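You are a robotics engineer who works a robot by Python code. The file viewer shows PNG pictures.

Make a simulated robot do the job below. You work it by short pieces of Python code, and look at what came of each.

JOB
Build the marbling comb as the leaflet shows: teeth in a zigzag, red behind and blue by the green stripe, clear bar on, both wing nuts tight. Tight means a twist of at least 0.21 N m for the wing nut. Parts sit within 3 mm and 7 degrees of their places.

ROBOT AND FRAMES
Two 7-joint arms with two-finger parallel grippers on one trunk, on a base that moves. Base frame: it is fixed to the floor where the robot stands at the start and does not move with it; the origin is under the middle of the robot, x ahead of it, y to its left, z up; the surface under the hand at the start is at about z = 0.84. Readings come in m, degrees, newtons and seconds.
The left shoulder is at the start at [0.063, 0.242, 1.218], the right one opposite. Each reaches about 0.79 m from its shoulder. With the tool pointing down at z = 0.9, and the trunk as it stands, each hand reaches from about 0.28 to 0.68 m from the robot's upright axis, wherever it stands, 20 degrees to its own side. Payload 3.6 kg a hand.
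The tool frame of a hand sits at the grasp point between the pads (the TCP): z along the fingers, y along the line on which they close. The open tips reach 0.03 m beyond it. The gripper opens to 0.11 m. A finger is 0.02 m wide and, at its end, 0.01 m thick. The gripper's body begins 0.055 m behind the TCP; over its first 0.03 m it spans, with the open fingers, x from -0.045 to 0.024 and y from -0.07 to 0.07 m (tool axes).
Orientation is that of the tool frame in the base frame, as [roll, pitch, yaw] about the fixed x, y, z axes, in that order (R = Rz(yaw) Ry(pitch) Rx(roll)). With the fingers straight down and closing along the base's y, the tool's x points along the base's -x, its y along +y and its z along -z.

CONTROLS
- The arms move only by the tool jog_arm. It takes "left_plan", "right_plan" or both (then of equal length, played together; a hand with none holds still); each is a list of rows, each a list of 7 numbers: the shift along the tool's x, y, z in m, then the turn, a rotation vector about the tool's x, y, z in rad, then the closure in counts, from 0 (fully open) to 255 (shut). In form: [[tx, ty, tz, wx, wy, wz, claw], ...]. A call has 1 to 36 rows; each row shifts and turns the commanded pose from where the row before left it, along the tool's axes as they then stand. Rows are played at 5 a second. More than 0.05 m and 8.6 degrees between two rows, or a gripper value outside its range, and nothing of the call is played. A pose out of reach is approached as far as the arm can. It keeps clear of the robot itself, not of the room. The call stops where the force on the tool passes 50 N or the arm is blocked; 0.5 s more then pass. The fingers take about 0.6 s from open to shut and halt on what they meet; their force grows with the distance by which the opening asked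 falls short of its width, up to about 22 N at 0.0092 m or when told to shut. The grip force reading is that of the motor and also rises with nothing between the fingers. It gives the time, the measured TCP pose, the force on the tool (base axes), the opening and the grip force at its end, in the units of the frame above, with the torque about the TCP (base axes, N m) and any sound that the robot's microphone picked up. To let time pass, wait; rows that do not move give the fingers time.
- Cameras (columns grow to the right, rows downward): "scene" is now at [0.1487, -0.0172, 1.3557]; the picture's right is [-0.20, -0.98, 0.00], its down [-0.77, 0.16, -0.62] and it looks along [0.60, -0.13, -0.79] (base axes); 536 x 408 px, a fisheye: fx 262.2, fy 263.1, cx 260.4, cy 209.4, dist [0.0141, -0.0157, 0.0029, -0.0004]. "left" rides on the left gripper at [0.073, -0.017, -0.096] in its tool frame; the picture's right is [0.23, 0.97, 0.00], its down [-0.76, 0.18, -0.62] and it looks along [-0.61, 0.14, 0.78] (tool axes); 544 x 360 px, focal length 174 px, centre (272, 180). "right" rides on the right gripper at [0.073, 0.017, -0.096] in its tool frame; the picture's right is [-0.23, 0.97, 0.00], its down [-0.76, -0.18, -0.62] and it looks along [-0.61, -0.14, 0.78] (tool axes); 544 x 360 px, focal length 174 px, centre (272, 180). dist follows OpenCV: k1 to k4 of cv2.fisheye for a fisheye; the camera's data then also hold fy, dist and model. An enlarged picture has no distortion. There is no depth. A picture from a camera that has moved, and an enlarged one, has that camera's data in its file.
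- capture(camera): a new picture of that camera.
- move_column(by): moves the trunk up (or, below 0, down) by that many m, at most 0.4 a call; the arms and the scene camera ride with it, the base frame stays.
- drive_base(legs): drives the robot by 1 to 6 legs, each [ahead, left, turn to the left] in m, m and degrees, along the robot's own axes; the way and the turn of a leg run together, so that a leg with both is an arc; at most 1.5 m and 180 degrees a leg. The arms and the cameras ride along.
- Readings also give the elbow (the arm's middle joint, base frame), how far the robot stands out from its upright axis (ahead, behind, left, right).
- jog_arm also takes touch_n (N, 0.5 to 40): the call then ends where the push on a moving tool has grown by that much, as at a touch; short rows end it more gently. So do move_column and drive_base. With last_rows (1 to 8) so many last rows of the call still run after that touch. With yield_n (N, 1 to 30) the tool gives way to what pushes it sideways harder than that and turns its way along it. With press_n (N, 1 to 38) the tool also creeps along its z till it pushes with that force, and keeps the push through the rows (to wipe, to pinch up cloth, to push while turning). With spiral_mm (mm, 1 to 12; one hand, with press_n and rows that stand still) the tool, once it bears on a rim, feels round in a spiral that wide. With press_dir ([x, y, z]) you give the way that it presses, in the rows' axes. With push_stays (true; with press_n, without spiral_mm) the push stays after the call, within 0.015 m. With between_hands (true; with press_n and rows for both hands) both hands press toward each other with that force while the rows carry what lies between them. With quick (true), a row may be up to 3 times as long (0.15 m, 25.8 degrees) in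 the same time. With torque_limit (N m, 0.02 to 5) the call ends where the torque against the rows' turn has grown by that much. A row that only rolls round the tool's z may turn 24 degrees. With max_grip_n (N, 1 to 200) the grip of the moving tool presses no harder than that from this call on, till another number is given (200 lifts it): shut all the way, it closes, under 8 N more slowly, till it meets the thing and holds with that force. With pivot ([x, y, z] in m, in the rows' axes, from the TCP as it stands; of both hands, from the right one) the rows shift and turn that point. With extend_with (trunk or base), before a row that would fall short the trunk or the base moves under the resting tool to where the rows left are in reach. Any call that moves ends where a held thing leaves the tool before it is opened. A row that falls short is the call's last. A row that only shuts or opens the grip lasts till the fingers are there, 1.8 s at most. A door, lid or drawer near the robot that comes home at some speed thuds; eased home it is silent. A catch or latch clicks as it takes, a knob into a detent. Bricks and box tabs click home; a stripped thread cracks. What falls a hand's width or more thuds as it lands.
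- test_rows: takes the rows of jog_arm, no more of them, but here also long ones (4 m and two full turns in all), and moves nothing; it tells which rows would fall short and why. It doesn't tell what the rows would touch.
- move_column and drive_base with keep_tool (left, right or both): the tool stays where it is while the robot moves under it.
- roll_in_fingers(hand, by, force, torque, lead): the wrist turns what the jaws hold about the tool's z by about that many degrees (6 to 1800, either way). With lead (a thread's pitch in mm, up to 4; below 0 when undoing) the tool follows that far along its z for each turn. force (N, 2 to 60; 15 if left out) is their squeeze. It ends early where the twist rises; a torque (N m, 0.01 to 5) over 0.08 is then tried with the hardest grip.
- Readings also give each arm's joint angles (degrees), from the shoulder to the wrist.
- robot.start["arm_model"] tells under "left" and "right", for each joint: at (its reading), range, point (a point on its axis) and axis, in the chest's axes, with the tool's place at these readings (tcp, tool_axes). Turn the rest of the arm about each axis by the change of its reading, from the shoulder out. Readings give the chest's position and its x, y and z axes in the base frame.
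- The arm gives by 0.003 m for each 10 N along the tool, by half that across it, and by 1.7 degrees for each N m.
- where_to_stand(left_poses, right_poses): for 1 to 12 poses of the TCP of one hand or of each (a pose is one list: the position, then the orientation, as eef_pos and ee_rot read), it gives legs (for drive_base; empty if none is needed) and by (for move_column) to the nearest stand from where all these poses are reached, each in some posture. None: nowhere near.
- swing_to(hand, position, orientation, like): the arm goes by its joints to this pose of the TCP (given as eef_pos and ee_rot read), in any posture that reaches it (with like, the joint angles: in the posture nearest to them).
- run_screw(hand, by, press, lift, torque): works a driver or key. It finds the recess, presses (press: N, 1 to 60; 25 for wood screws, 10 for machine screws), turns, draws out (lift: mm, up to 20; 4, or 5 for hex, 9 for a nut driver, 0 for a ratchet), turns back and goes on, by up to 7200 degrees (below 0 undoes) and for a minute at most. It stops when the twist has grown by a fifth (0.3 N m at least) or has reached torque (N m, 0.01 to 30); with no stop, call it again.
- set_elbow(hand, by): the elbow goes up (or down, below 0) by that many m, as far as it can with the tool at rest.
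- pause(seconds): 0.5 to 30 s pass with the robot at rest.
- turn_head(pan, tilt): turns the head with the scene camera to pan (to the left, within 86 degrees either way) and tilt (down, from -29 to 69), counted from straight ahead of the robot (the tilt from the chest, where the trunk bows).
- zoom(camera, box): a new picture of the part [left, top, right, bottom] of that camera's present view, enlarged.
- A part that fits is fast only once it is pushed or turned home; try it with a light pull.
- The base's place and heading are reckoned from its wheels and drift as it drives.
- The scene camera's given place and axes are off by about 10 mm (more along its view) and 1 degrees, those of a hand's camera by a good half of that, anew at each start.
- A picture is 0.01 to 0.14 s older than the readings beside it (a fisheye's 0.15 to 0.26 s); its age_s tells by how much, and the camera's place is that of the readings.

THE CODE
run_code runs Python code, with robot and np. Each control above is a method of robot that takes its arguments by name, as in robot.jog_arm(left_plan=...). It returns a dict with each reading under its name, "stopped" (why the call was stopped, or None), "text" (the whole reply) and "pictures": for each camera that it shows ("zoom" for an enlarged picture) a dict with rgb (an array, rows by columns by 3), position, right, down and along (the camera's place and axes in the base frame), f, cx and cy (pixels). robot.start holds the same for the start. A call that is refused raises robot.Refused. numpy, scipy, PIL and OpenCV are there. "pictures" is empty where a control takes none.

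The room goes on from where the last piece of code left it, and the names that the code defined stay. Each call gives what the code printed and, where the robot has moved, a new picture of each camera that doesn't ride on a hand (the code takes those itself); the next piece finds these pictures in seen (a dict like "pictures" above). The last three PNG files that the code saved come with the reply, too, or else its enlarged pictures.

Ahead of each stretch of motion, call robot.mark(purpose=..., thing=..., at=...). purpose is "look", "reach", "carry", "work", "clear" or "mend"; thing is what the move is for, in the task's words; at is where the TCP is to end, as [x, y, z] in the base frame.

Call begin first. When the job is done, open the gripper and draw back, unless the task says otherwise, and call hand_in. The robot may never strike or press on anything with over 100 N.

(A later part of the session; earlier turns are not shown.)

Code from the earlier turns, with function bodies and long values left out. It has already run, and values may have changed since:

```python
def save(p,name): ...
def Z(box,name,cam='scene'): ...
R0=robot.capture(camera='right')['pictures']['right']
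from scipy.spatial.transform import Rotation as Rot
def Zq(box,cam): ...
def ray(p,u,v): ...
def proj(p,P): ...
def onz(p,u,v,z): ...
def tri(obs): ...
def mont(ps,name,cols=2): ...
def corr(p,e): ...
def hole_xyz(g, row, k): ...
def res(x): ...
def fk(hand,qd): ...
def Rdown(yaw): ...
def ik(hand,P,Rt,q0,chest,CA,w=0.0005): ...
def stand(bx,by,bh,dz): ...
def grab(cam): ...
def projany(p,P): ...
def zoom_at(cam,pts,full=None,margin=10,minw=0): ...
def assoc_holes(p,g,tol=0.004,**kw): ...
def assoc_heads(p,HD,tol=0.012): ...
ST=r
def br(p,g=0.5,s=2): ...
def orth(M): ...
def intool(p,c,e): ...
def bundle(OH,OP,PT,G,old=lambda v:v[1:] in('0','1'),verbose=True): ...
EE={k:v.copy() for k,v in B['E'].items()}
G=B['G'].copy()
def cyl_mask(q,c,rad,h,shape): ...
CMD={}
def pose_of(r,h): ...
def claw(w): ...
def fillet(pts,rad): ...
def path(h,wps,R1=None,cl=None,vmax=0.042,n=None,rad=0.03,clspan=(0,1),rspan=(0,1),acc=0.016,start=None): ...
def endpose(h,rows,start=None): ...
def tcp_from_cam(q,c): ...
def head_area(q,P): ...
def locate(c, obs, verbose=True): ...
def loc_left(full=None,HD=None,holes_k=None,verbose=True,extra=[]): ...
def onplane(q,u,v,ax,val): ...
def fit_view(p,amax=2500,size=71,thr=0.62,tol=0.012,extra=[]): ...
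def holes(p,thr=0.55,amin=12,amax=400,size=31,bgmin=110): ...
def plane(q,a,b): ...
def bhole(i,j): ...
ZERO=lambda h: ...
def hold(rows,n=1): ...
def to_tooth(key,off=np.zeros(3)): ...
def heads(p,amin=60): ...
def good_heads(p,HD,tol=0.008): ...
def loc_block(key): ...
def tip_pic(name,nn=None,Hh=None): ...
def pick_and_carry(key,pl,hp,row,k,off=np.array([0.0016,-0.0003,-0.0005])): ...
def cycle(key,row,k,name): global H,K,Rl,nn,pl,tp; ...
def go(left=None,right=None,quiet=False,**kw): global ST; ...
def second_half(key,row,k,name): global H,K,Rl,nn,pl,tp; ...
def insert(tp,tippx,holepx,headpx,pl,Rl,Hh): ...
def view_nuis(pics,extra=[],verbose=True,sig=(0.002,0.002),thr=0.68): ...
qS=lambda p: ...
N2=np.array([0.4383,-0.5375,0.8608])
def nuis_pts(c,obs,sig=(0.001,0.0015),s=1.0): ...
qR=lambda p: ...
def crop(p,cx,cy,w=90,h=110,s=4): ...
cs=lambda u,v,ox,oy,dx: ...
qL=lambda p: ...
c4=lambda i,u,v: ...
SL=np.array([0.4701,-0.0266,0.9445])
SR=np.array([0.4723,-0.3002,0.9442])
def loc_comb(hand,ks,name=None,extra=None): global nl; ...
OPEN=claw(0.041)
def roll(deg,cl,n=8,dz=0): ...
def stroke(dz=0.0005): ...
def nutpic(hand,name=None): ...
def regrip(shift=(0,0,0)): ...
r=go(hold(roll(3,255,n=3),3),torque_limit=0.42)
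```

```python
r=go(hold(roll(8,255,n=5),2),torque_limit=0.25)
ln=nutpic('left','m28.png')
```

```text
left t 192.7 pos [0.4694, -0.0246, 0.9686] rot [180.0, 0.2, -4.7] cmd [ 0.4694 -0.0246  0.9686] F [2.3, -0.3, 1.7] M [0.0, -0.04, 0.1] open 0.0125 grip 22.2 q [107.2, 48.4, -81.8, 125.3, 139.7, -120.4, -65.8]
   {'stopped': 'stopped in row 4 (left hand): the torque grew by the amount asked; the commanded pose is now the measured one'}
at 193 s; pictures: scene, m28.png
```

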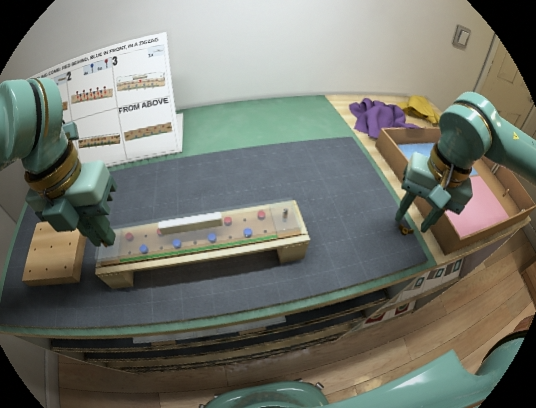

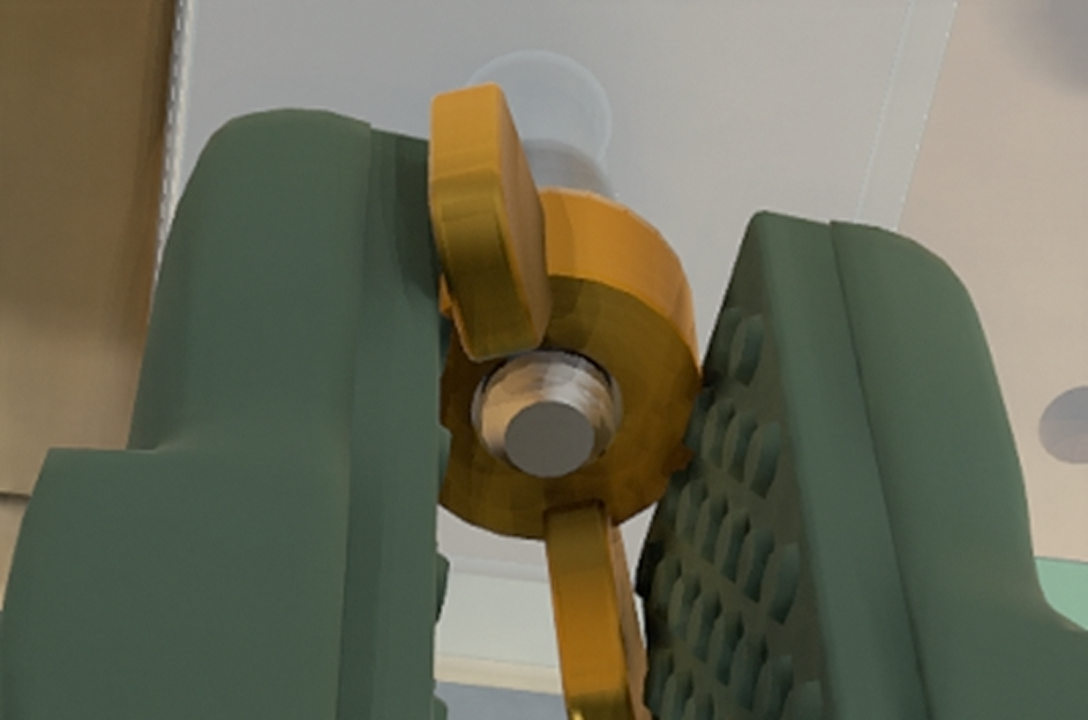

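```python
r=go(hold(roll(1.6,255,n=2),2),torque_limit=0.4)
ln=nutpic('left','m29.png')
```

```text
left t 194.4 pos [0.4694, -0.0246, 0.9686] rot [179.9, 0.1, -5.9] cmd [ 0.4694 -0.0246  0.9686] F [1.4, 0.3, 2.5] M [-0.03, -0.06, 0.2] open 0.0125 grip 22.3 q [106.9, 48.4, -81.5, 125.3, 139.7, -120.6, -67.0]
at 194 s; pictures: scene, m29.png
```

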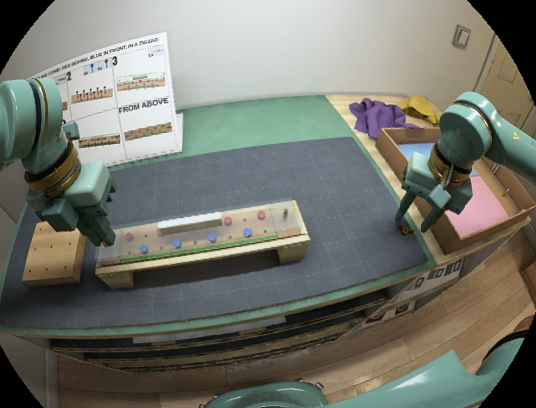

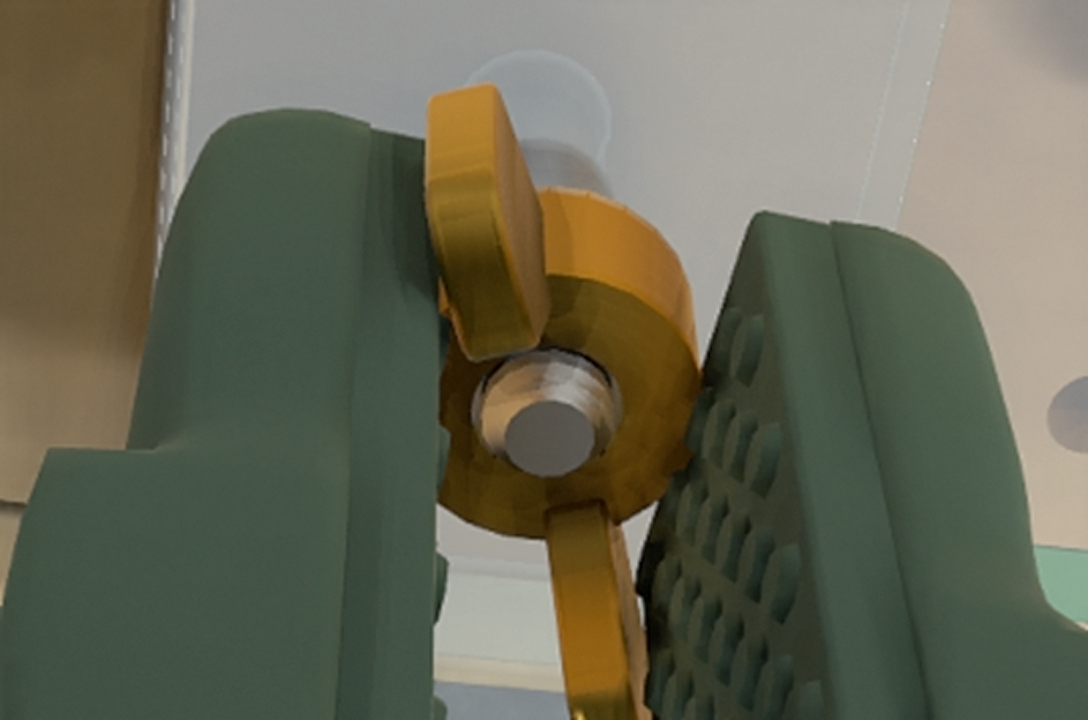

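```python
r=go(hold(roll(3.2,255,n=4),1),torque_limit=0.3)
ln=nutpic('left','m30.png')
```

```text
left t 196.3 pos [0.4695, -0.0246, 0.9686] rot [180.0, 0.2, -8.5] cmd [ 0.4694 -0.0246  0.9686] F [-2.1, 1.5, 1.1] M [-0.02, -0.01, 0.41] open 0.0126 grip 22.2 q [106.5, 48.2, -81.1, 125.1, 140.0, -121.2, -69.4]
at 196 s; pictures: scene, m30.png
```

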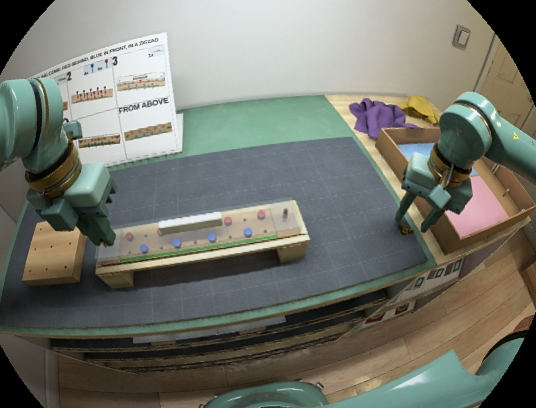

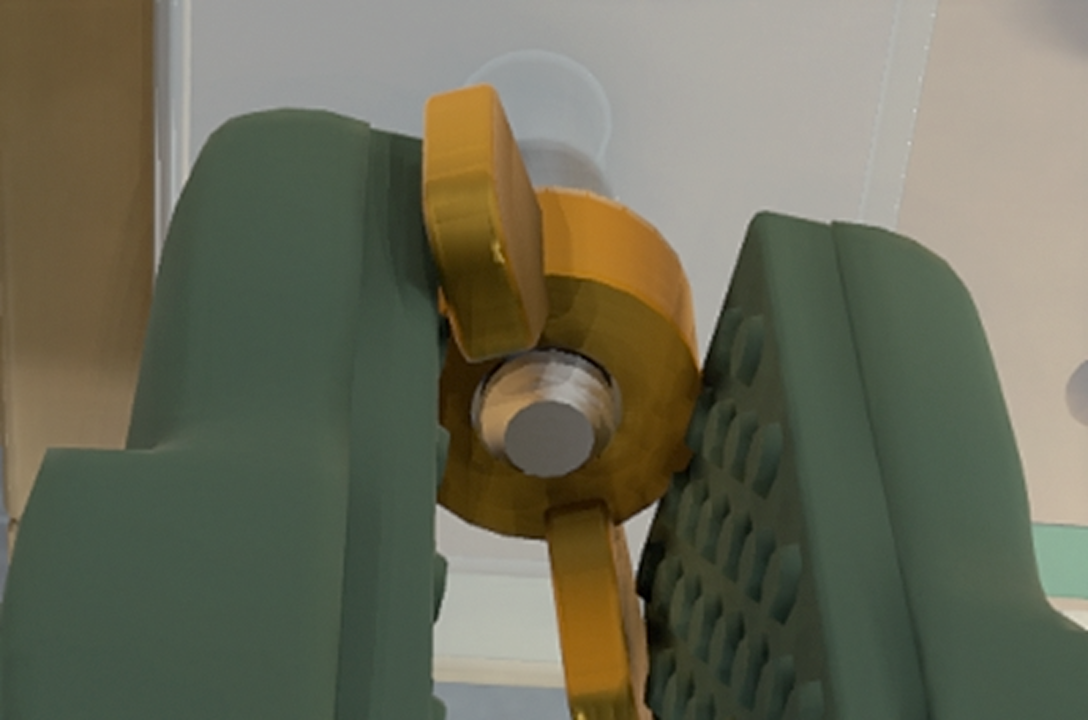

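```python
uvn=proj(intool(R0,'r',EE['r']),np.array([0,0,0.03])); NBOXR=[int(uvn[0]-33),int(uvn[1]-22),int(uvn[0]+33),int(uvn[1]+22)]
Rc=grab('right'); rn=zoom_at('right',[N2],Rc,26); mont([br(rn,0.8)],'m31.png',1)
print(ST['right_eef_pos'],ST['right_ee_rot'],tcp_from_cam(corr(rn,EE['r']),'r')[0],rn['cx'],rn['cy'],rn['f'])
```

```text
[0.4387, -0.5392, 0.9143] [179.8, -0.3, 140.8] [ 0.439  -0.5375  0.913 ] 251.2 401.5 1202.7
at 196 s; pictures: m31.png
```

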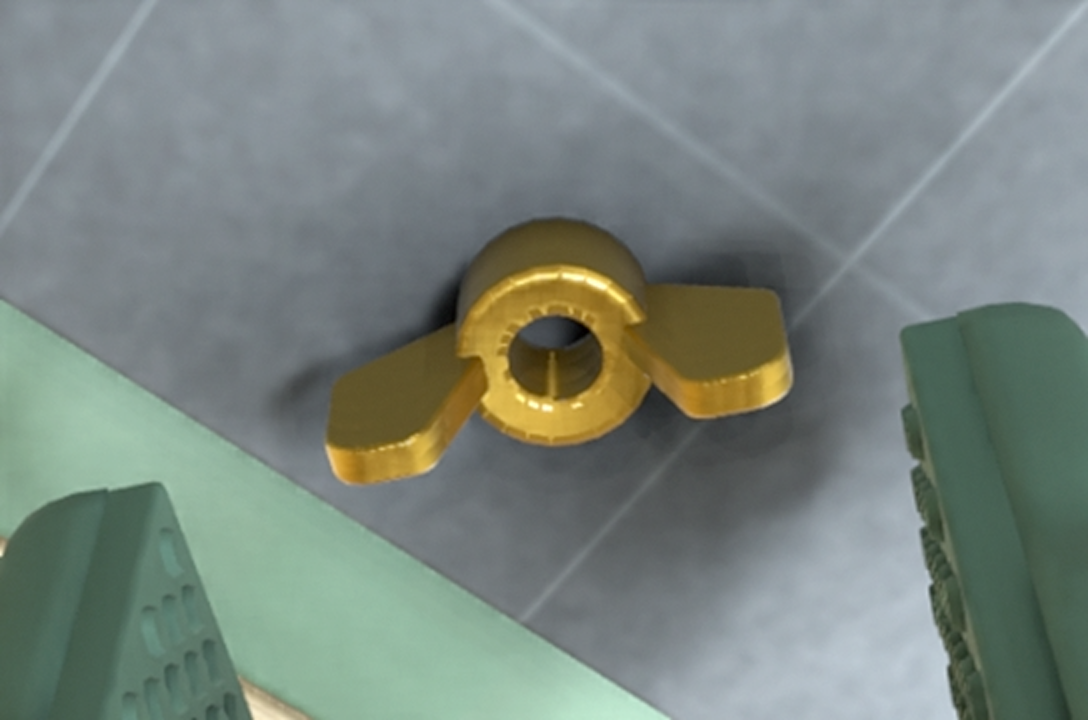

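```python
CMD['right']=(np.array([0.439,-0.5377,0.9135]),Rot.from_euler('xyz',[179.8,-0.3,140.8],degrees=True).as_matrix())
pr,Rr=CMD['right']; T=pr+Rr@np.array([0.0004,0.0002,0.0272]); print(T)
p0=CMD['left'][0]
robot.mark(purpose='clear',thing='wing nut',at=[0.46,0.09,1.06])
go([[0,0,0,0,0,0,claw(0.034)]],quiet=True)
lrows=path('left',[[p0[0],p0[1],1.04],[0.46,0.09,1.06]],cl=claw(0.06),clspan=(0.3,1),rad=0.045,n=8,acc=0.012)
rrows=ZERO('right')*3+path('right',[[T[0],T[1],0.90],T],Rdown(-40),claw(0.042),rad=0.008,n=5,acc=0.01)
t=robot.test_rows(left_plan=lrows,right_plan=rrows); print(t['text'])
robot.mark(purpose='reach',thing='wing nut',at=[float(x) for x in T])
go(hold(lrows),hold(rrows))
rn=nutpic('right','m32.png')
Sc=grab('scene'); sL=zoom_at('scene',[SL],Sc,16); mont([sL],'m33.png',1)
```

```text
[ 0.4388 -0.5371  0.8863]
every row is in reach
left t 199.4 pos [0.4608, 0.0889, 1.0579] rot [179.7, 0.3, -9.7] cmd [0.46 0.09 1.06] F [1.5, 0.8, -0.2] M [-0.01, 0.03, -0.01] open 0.0604 grip 0.1 q [122.2, 65.9, -81.5, 120.5, 163.0, -137.6, -78.9]
right t 199.4 pos [0.4384, -0.5378, 0.8857] rot [-179.9, 0.1, 139.8] cmd [ 0.4388 -0.5371  0.8863] F [-0.3, 0.6, 0.4] M [0.0, 0.0, -0.03] open 0.0425 grip 0.0 q [107.0, 78.6, -98.4, 132.1, -125.7, 103.8, -118.7]
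at 199 s; pictures: scene, m32.png, m33.png
```

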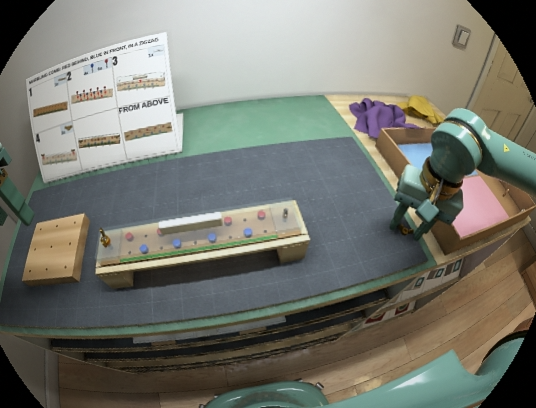

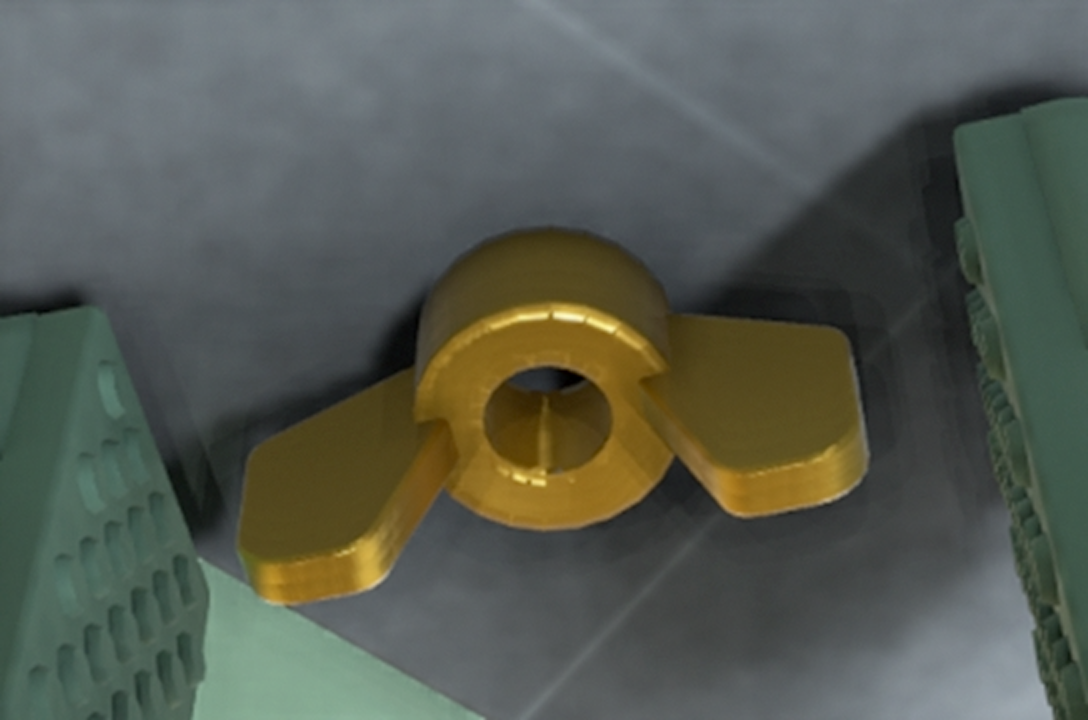

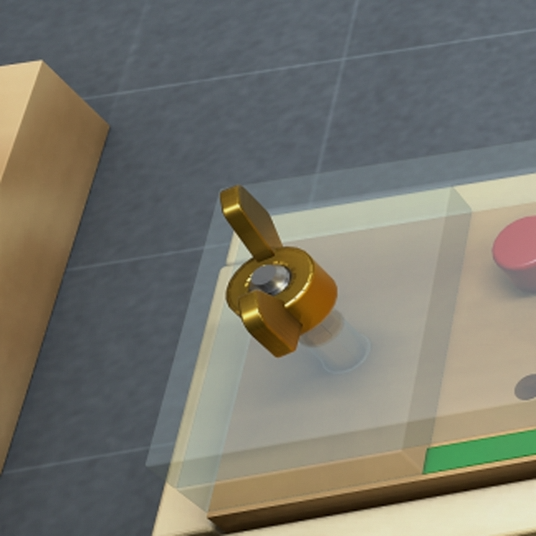

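```python
qq=intool(rn,'r',EE['r']); hub=onplane(qq,548/2,421/2,2,0.0255); print('hub',hub,onplane(qq,238/2,535/2,2,0.0205),onplane(qq,866/2,425/2,2,0.0205))
assert np.hypot(*hub[:2])<0.0016
r=go(None,[[0,0,0,0,0,0,255]]); assert 0.029<r['right_opening']<0.033
pr=CMD['right'][0]
rrows=path('right',[[pr[0],pr[1],1.005],[SR[0]+0.0005,SR[1],1.005],[SR[0]+0.0005,SR[1],0.985]],Rdown(0),rad=[0.07,0.02],rspan=(0.1,0.9),acc=0.012)
t=robot.test_rows(right_plan=rrows+roll(270,255,n=12)); print(len(rrows),t['text'])
for i in range(len(rrows)): print(endpose('right',rrows[:i+1])[0])
if 'every row' in t['text']:
    robot.mark(purpose='carry',thing='wing nut',at=[float(SR[0]),float(SR[1]),0.973])
    go(None,hold(rrows,2))
    pr,Rr,nr,Rc=loc_comb('right',((6,8),(3,6)))
    rn=nutpic('right','m34.png')
```

```text
hub [ 0.0002 -0.0006  0.0255] [ 0.0003 -0.0169  0.0205] [-0.0004  0.0153  0.0205]
right t 200.4 pos [0.4385, -0.5378, 0.8856] rot [-179.9, 0.1, 139.8] cmd [ 0.4388 -0.5371  0.8863] F [0.2, 0.5, -0.2] M [0.0, 0.01, 0.03] open 0.0312 grip 22.3 q [106.9, 78.5, -98.4, 132.0, -125.6, 103.8, -118.7]
12 every row is in reach
[ 0.4388 -0.5371  0.8941]
[ 0.4388 -0.5371  0.913 ]
[ 0.4388 -0.5368  0.9431]
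[ 0.4404 -0.5258  0.9799]
[ 0.4448 -0.4948  1.0016]
[ 0.4503 -0.4565  1.005 ]
[ 0.4559 -0.4179  1.005 ]
[ 0.4614 -0.3794  1.005 ]
[ 0.467  -0.3408  1.005 ]
[ 0.4711 -0.3122  1.004 ]
[ 0.4727 -0.3009  0.9916]
[ 0.4728 -0.3002  0.985 ]
right t 203.3 pos [0.472, -0.3011, 0.9856] rot [-180.0, -0.1, 179.8] cmd [ 0.4728 -0.3002  0.985 ] F [0.3, -0.3, -1.2] M [0.04, 0.01, -0.06] open 0.0312 grip 22.3 q [115.8, 31.2, -88.2, 117.7, -113.8, 112.7, -129.7]
view r 4 0.49 [-0.001   0.0016  0.0009 -0.0007  0.0002 -0.0017]
right tcp [ 0.4739 -0.3014  0.9854] stud in tool [0.0015 0.0012 0.0412] tilt [-0.09 -0.04]
at 203 s; pictures: scene, m34.png
```

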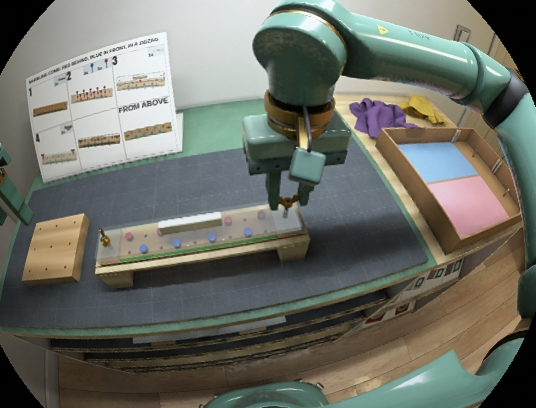

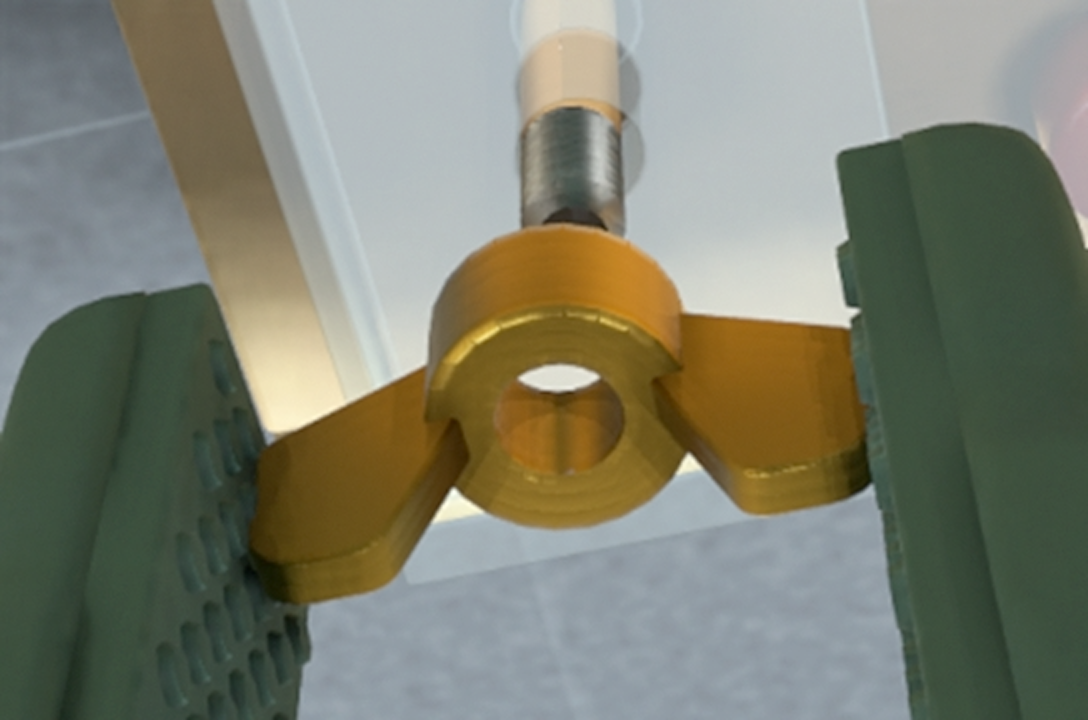

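```python
qq=intool(rn,'r',EE['r']); hub=onplane(qq,560/2,418/2,2,0.0255); e=onplane(qq,572/2,207/2,2,0.0412); print('hub',hub,'stud near edge',e)
st_=Rr.T@(SR-pr); print(st_, (proj(qq,st_+[0.0019,0,0])*2).round(1),(proj(qq,st_+[0,0,0.01])*2).round(1))
d=st_[:2]-hub[:2]; print(d)
assert abs(e[0]-0.0019-st_[0])<0.0007
rows=[[float(d[0]),float(d[1]),0.001,0,0,0,255],[0,0,0.003,0,0,0,255]]+[[0,0,0.002,0,0,0,255]]*7
r=go(None,rows,touch_n=3)
pr,Rr,nr,Rc=loc_comb('right',((6,8),(3,6)))
rn=nutpic('right','m35.png')
```

```text
hub [0.0003 0.     0.0255] stud near edge [0.0035 0.0016 0.0412]
[0.0015 0.0012 0.0412] [567.  209.3] [572.4 152.4]
[0.0012 0.0012]
right t 205.6 pos [0.4707, -0.3004, 0.9716] rot [-180.0, -0.1, 179.8] cmd [ 0.4707 -0.3004  0.9716] F [1.0, -0.4, -0.9] M [0.01, -0.03, 0.0] open 0.0312 grip 22.0 q [114.2, 31.0, -89.0, 118.6, -115.0, 111.4, -128.2]
   {'stopped': "stopped in row 9 (right hand): the force on the tool changed by as much as was asked; the commanded pose now lies on the row's line, as far along as the tool go"}
view r 4 0.51 [-0.0002  0.0008  0.0002 -0.0006  0.0004 -0.0018]
right tcp [ 0.4722 -0.3002  0.9718] stud in tool [-0.0001 -0.      0.0276] tilt [-0.07 -0.01]
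at 206 s; pictures: scene, m35.png
```

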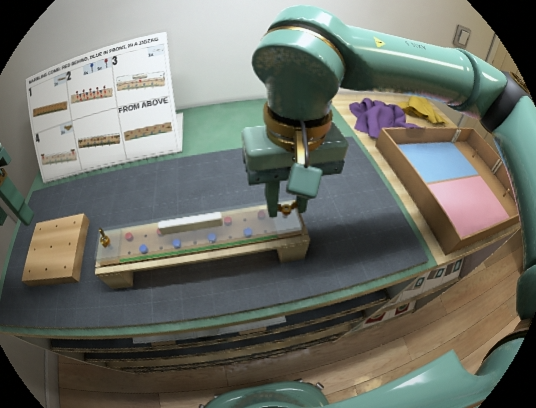

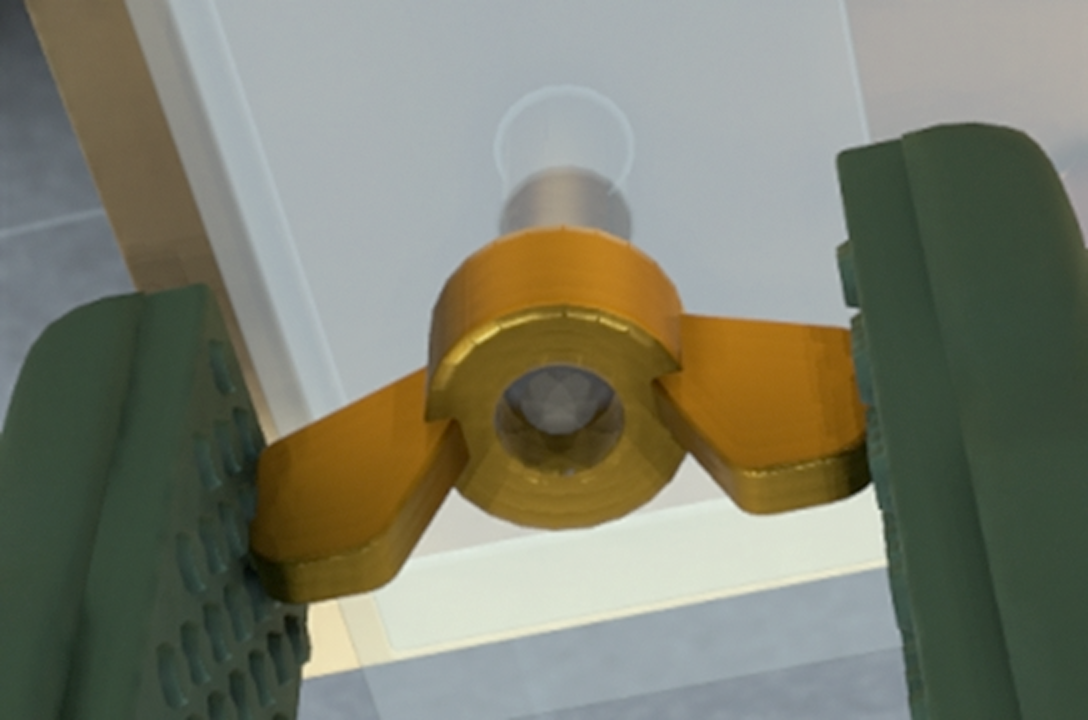

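```python
CMD['right']=(pr,Rdown(0))
rows=roll(270,255,n=12)
print(robot.test_rows(right_plan=rows)['text'])
robot.mark(purpose='work',thing='wing nut',at=[float(SR[0]),float(SR[1]),0.967])
r=go(None,rows,press_n=4,torque_limit=0.15)
rn=nutpic('right','m36.png')
```

```text
every row is in reach
right t 208.4 pos [0.4709, -0.3008, 0.971] rot [-179.9, 0.1, -89.9] cmd [ 0.4709 -0.3008  0.971 ] F [1.2, -1.0, 4.3] M [-0.06, 0.03, 0.02] open 0.0312 grip 22.1 q [89.2, 25.3, -61.6, 118.8, -157.4, 155.0, 113.8]
at 208 s; pictures: scene, m36.png
```

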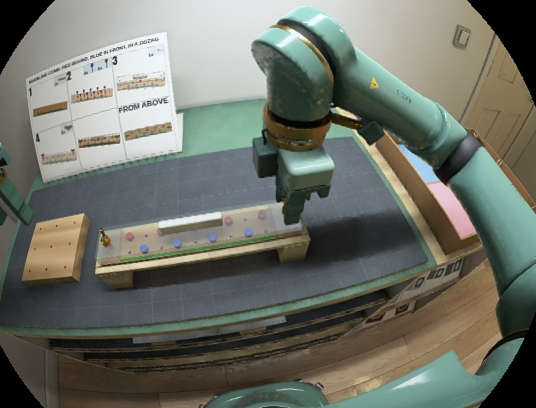

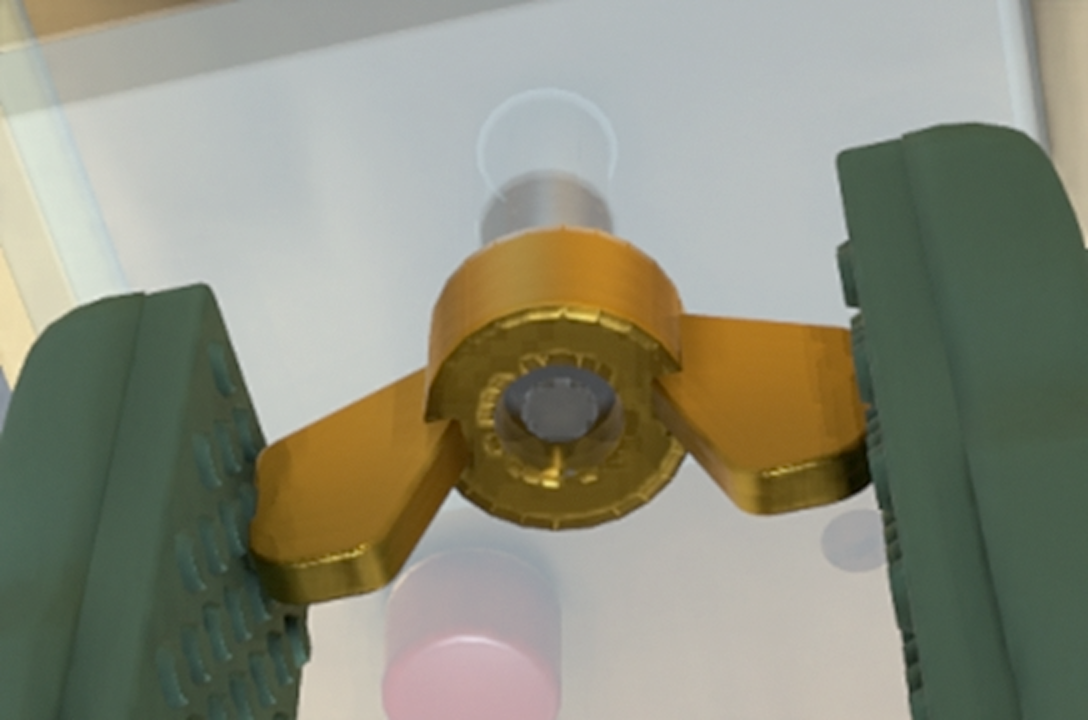

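```python
rows=[[0,0,0,0,0,0,OPEN]]+roll(-270,OPEN,n=12)+[[0,0,0,0,0,0,255]]
print(robot.test_rows(right_plan=rows+roll(180,255))['text'])
r=go(None,rows)
pr,Rr,nr,Rc=loc_comb('right',((6,8),(3,6)))
rn=nutpic('right','m37.png')
```

```text
every row is in reach
right t 212.8 pos [0.4708, -0.2994, 0.9702] rot [180.0, 0.0, 179.8] cmd [ 0.4709 -0.3008  0.971 ] F [-0.1, -0.3, 0.8] M [0.01, 0.04, 0.01] open 0.0129 grip 21.8 q [122.0, 30.7, -97.4, 118.9, -106.7, 101.6, -125.0]
view r 4 0.55 [-0.0019  0.0008  0.0003 -0.0006  0.     -0.002 ]
right tcp [ 0.4718 -0.3003  0.9696] stud in tool [-0.0005  0.0001  0.0254] tilt [0.06 0.01]
at 213 s; pictures: scene, m37.png
```

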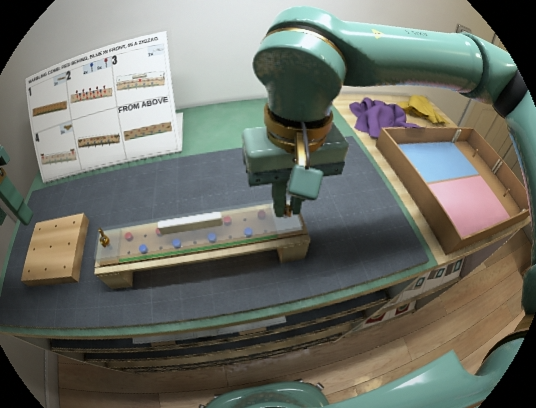

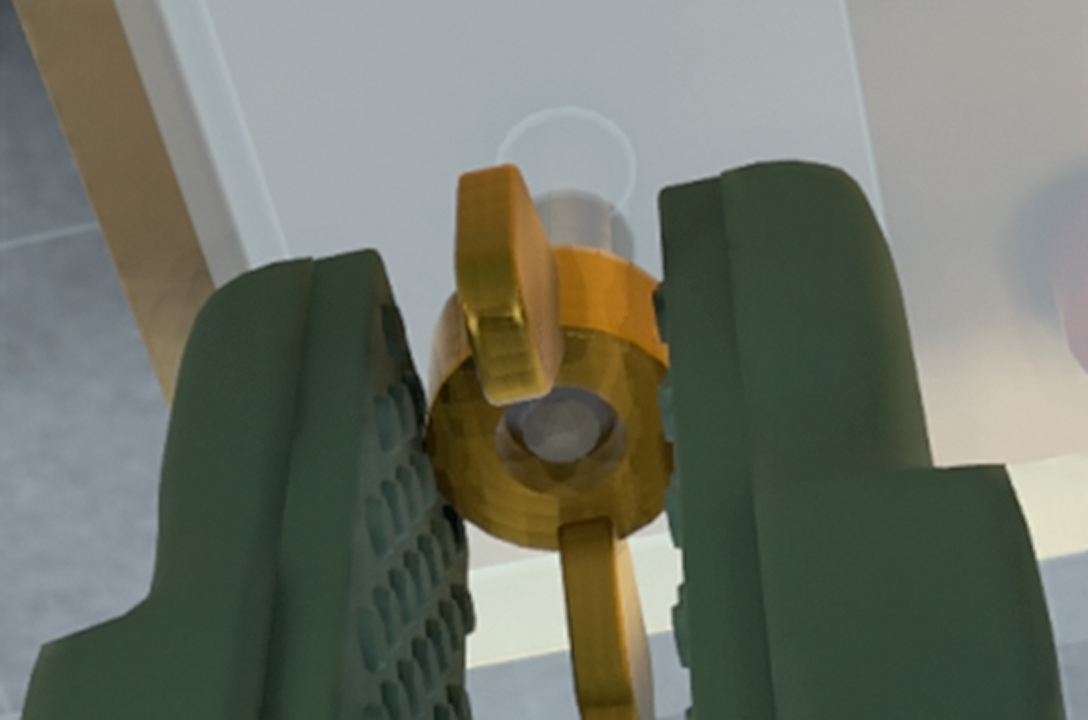

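```python
robot.mark(purpose='work',thing='wing nut',at=[float(SR[0]),float(SR[1]),0.967])
r=go(None,roll(180,255,dz=0.0005)+stroke(0.0005),torque_limit=0.15)
if not r['stopped']: r=go(None,stroke(0.0005)*2,torque_limit=0.15)
if not r['stopped']: r=go(None,stroke(0.0005),torque_limit=0.15)
rn=nutpic('right','m38.png')
```

```text
right t 219.3 pos [0.4721, -0.301, 0.9672] rot [179.9, 0.1, -0.1] cmd [ 0.4709 -0.3008  0.97  ] F [1.9, -0.5, 0.5] M [0.02, -0.02, 0.02] open 0.0123 grip 22.1 q [105.8, 30.5, -80.2, 118.8, -125.3, 122.4, 46.9]
right t 228.6 pos [0.4715, -0.3016, 0.9668] rot [179.9, 0.1, -0.2] cmd [ 0.4709 -0.3008  0.969 ] F [2.2, -0.4, 1.0] M [-0.02, 0.02, 0.04] open 0.0123 grip 22.2 q [106.9, 30.6, -81.5, 118.8, -123.8, 120.7, 47.9]
right t 233.6 pos [0.471, -0.3011, 0.9664] rot [179.9, 0.2, -0.1] cmd [ 0.4709 -0.3008  0.9685] F [-0.3, -0.8, 1.8] M [0.01, 0.01, -0.03] open 0.0123 grip 22.1 q [107.0, 30.5, -81.8, 118.7, -123.5, 120.3, 47.9]
at 234 s; pictures: scene, m38.png
```

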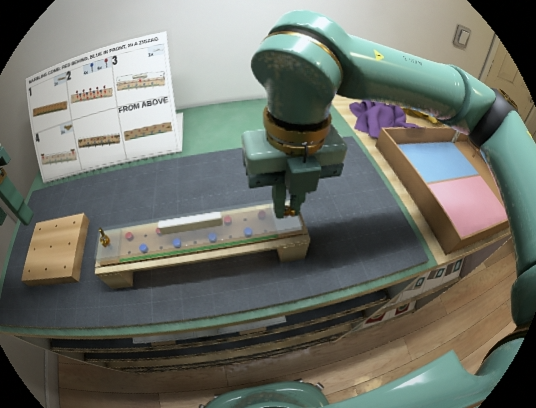

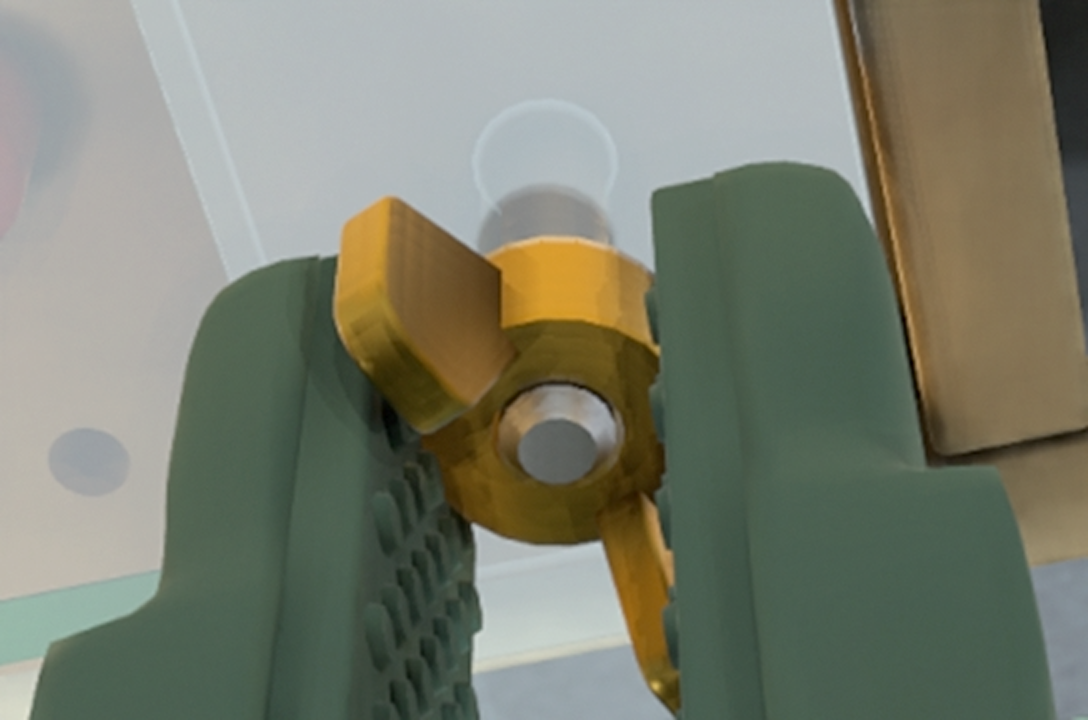

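```python
r=go(None,regrip()+roll(180,255,n=12,dz=0.0004),torque_limit=0.15)
rn=nutpic('right','m39.png')
if not r['stopped']:
    r=go(None,regrip())
    r=go(None,roll(180,255,n=36,dz=0.0003),torque_limit=0.28)
    rn=nutpic('right','m40.png')
```

```text
right t 239.2 pos [0.472, -0.3005, 0.9663] rot [179.9, 0.1, -0.2] cmd [ 0.4709 -0.3008  0.9681] F [3.7, -2.1, 0.6] M [0.0, -0.12, 0.02] open 0.0123 grip 22.5 q [107.4, 30.6, -82.3, 118.8, -123.3, 119.7, 48.5]
right t 242.4 pos [0.4694, -0.2993, 0.9653] rot [180.0, 0.1, -179.8] cmd [ 0.4709 -0.3008  0.9681] F [1.1, 0.5, -0.2] M [0.0, -0.01, -0.01] open 0.0123 grip 22.2 q [122.0, 30.4, -99.2, 119.1, -106.5, 99.5, -124.2]
right t 249.7 pos [0.4709, -0.3002, 0.9648] rot [179.9, -0.3, 39.0] cmd [ 0.4709 -0.3002  0.9648] F [1.9, 2.1, -0.6] M [0.04, -0.09, -0.01] open 0.0124 grip 21.8 q [110.0, 31.1, -86.3, 119.1, -119.6, 114.3, 11.7]
   {'stopped': 'stopped in row 29 (right hand): the torque grew by the amount asked; the commanded pose is now the measured one'}
at 250 s; pictures: scene, m39.png, m40.png
```

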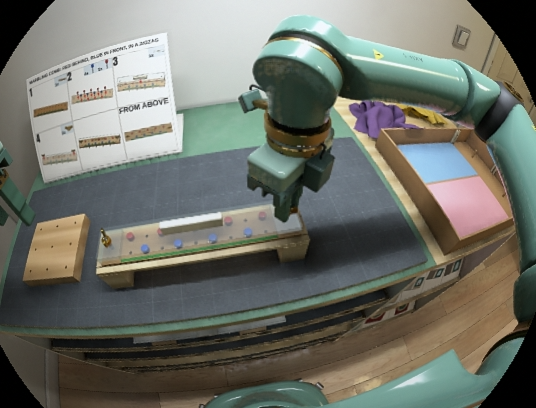

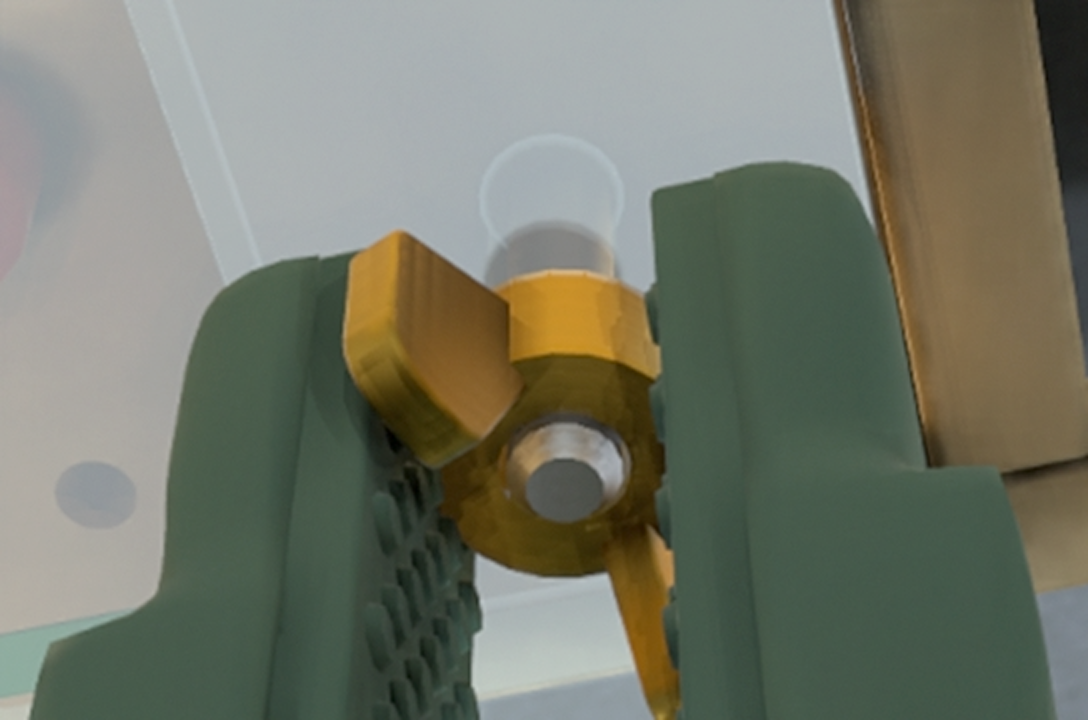

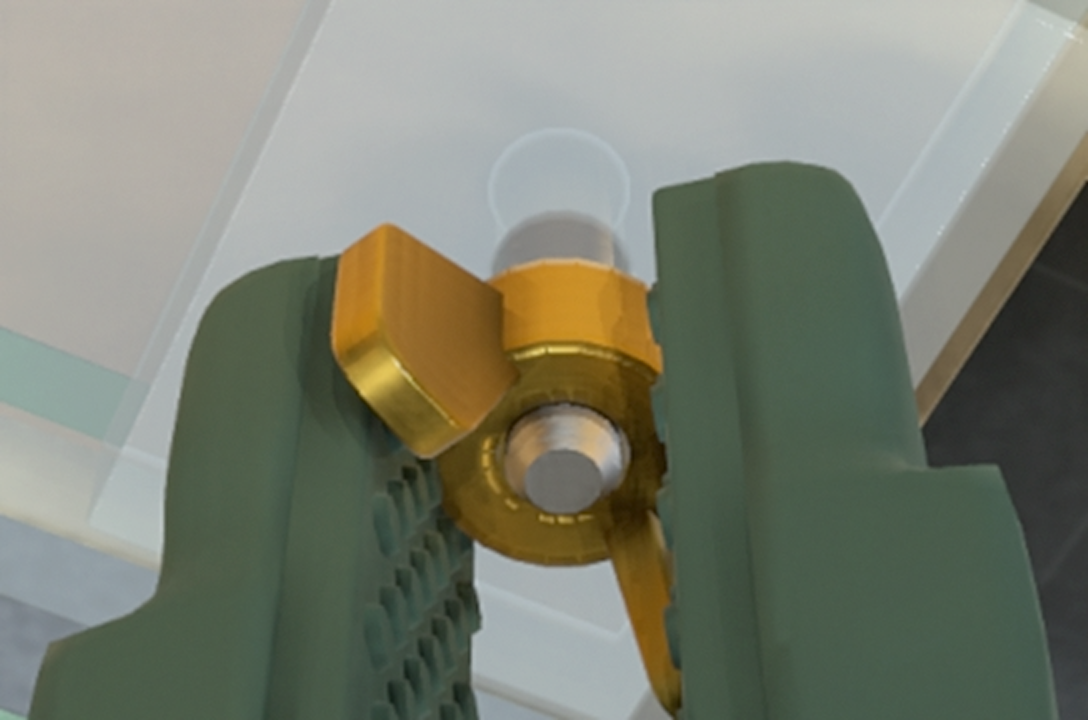

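```python
r=go(None,hold(roll(5,255,n=5),1),torque_limit=0.45)
rn=nutpic('right','m41.png')
```

```text
right t 251.7 pos [0.4707, -0.3002, 0.9648] rot [179.6, -0.4, 34.9] cmd [ 0.4709 -0.3002  0.9648] F [2.2, 1.3, 1.6] M [0.03, -0.04, 0.34] open 0.0123 grip 21.4 q [109.7, 31.1, -86.0, 119.2, -120.2, 114.8, 15.6]
at 252 s; pictures: scene, m41.png
```

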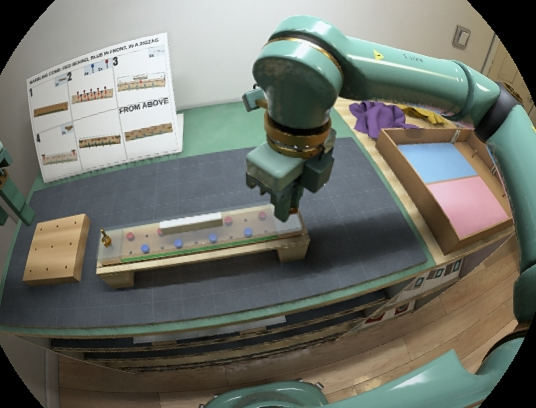

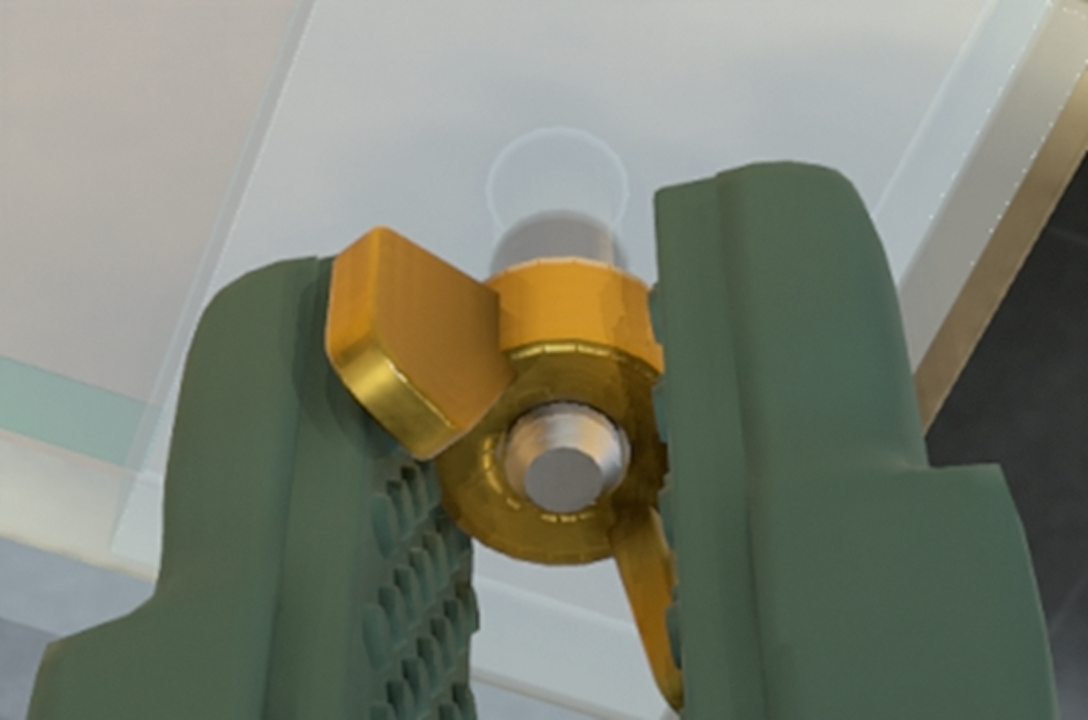

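```python
p0=CMD['right'][0]
robot.mark(purpose='clear',thing='wing nut',at=[0.47,-0.42,1.08])
go(None,[[0,0,0,0,0,0,claw(0.036)]],quiet=True)
rrows=path('right',[[p0[0],p0[1],1.05],[0.47,-0.42,1.08]],cl=claw(0.07),clspan=(0.3,1),rad=0.05,n=8,acc=0.012)
t=robot.test_rows(right_plan=rrows); print(t['text'])
go(None,hold(rrows))
Sc=grab('scene')
sc=[zoom_at('scene',[hole_xyz(G,a,b) for a in(0,1) for b in ks],Sc,16) for ks in((-1.5,4),(4,9.5))]
sn_=[zoom_at('scene',[S_],Sc,16) for S_ in (SL,SR)]
ns=view_nuis(sc,thr=0.8)
mont(sc+sn_,'final.png',2)
for p in sc:
    q=qS(p)
    for u,v,a in holes(p,thr=0.8,amin=30,amax=2500,size=71,bgmin=70):
        P=onz(q,u,v,G[2]); best=min(((np.linalg.norm(P-hole_xyz(G,r_,k)),r_,k) for r_ in (0,1) for k in range(9)))
        if best[0]<0.003: print('free hole',best[1:],((P-hole_xyz(G,*best[1:]))*1000).round(1))
```

```text
every row is in reach
right t 254.8 pos [0.4693, -0.4192, 1.0782] rot [179.9, -0.3, 33.9] cmd [ 0.47 -0.42  1.08] F [-0.4, 0.4, -0.6] M [-0.04, -0.02, 0.0] open 0.0695 grip 0.1 q [127.9, 50.6, -85.4, 117.9, -111.2, 128.7, -9.2]
view s 6 0.22 [ 0.0013 -0.0015  0.0006  0.0008  0.0004 -0.002 ]
free hole (1, 1) [ 0. -0.  0.]
free hole (0, 1) [2.5 1.5 0. ]
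free hole (0, 2) [-0. -0.  0.]
free hole (0, 0) [0.1 0.1 0. ]
free hole (1, 8) [-1.9  0.6  0. ]
free hole (1, 7) [-0.1 -0.   0. ]
free hole (1, 6) [-1.5 -0.3 -0. ]
free hole (0, 8) [-0.1  0.   0. ]
free hole (0, 6) [-0.  0.  0.]
at 255 s; pictures: scene, final.png
```

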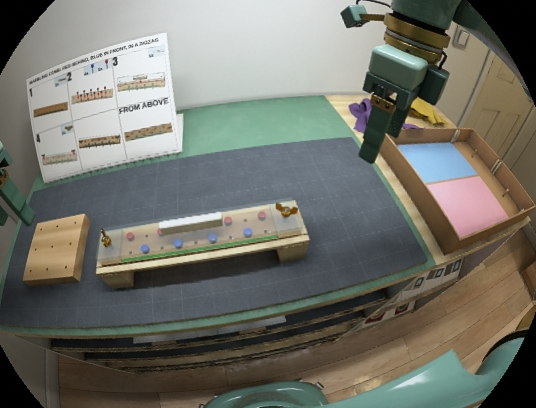

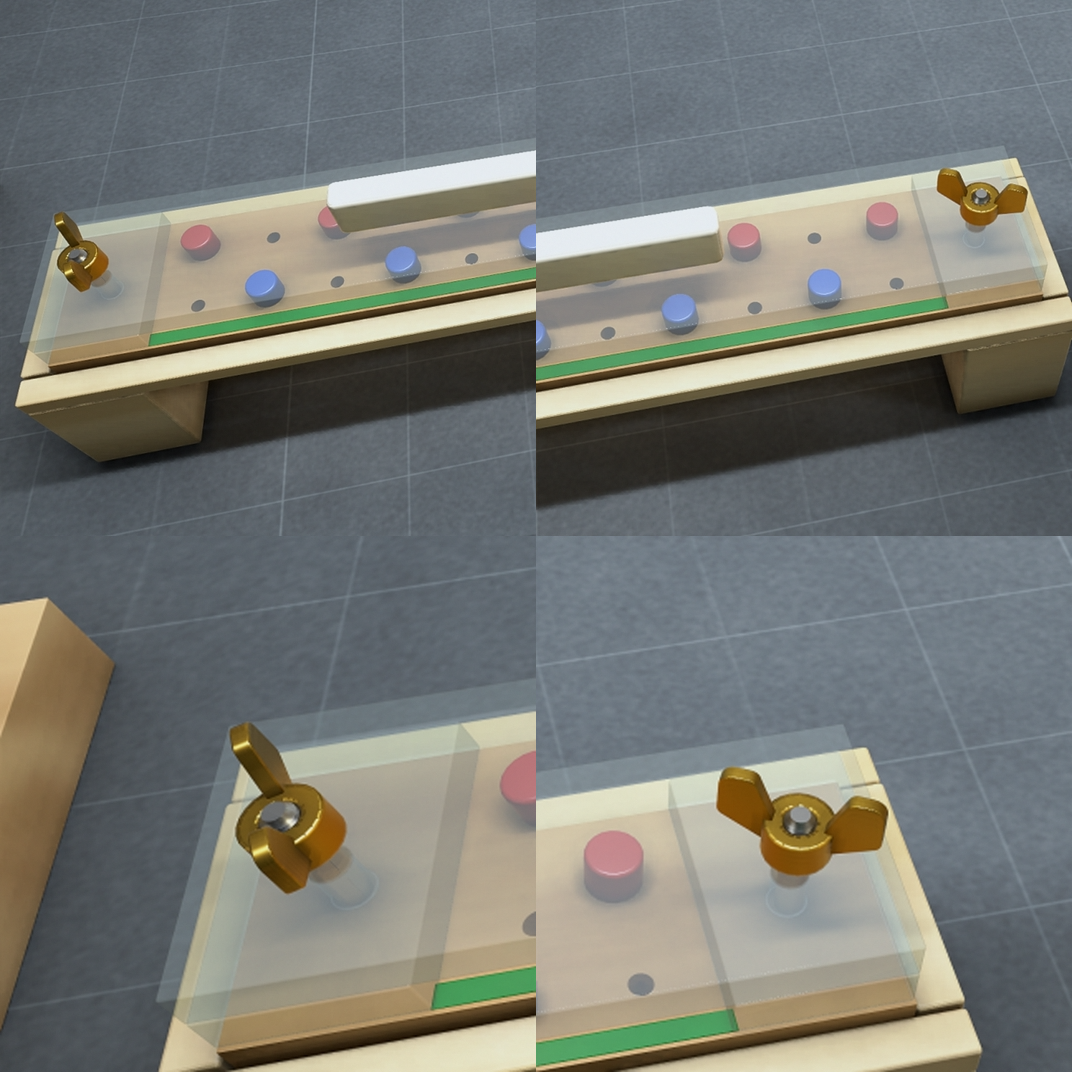

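Request:
hand_in()

```text
Handed in.
```

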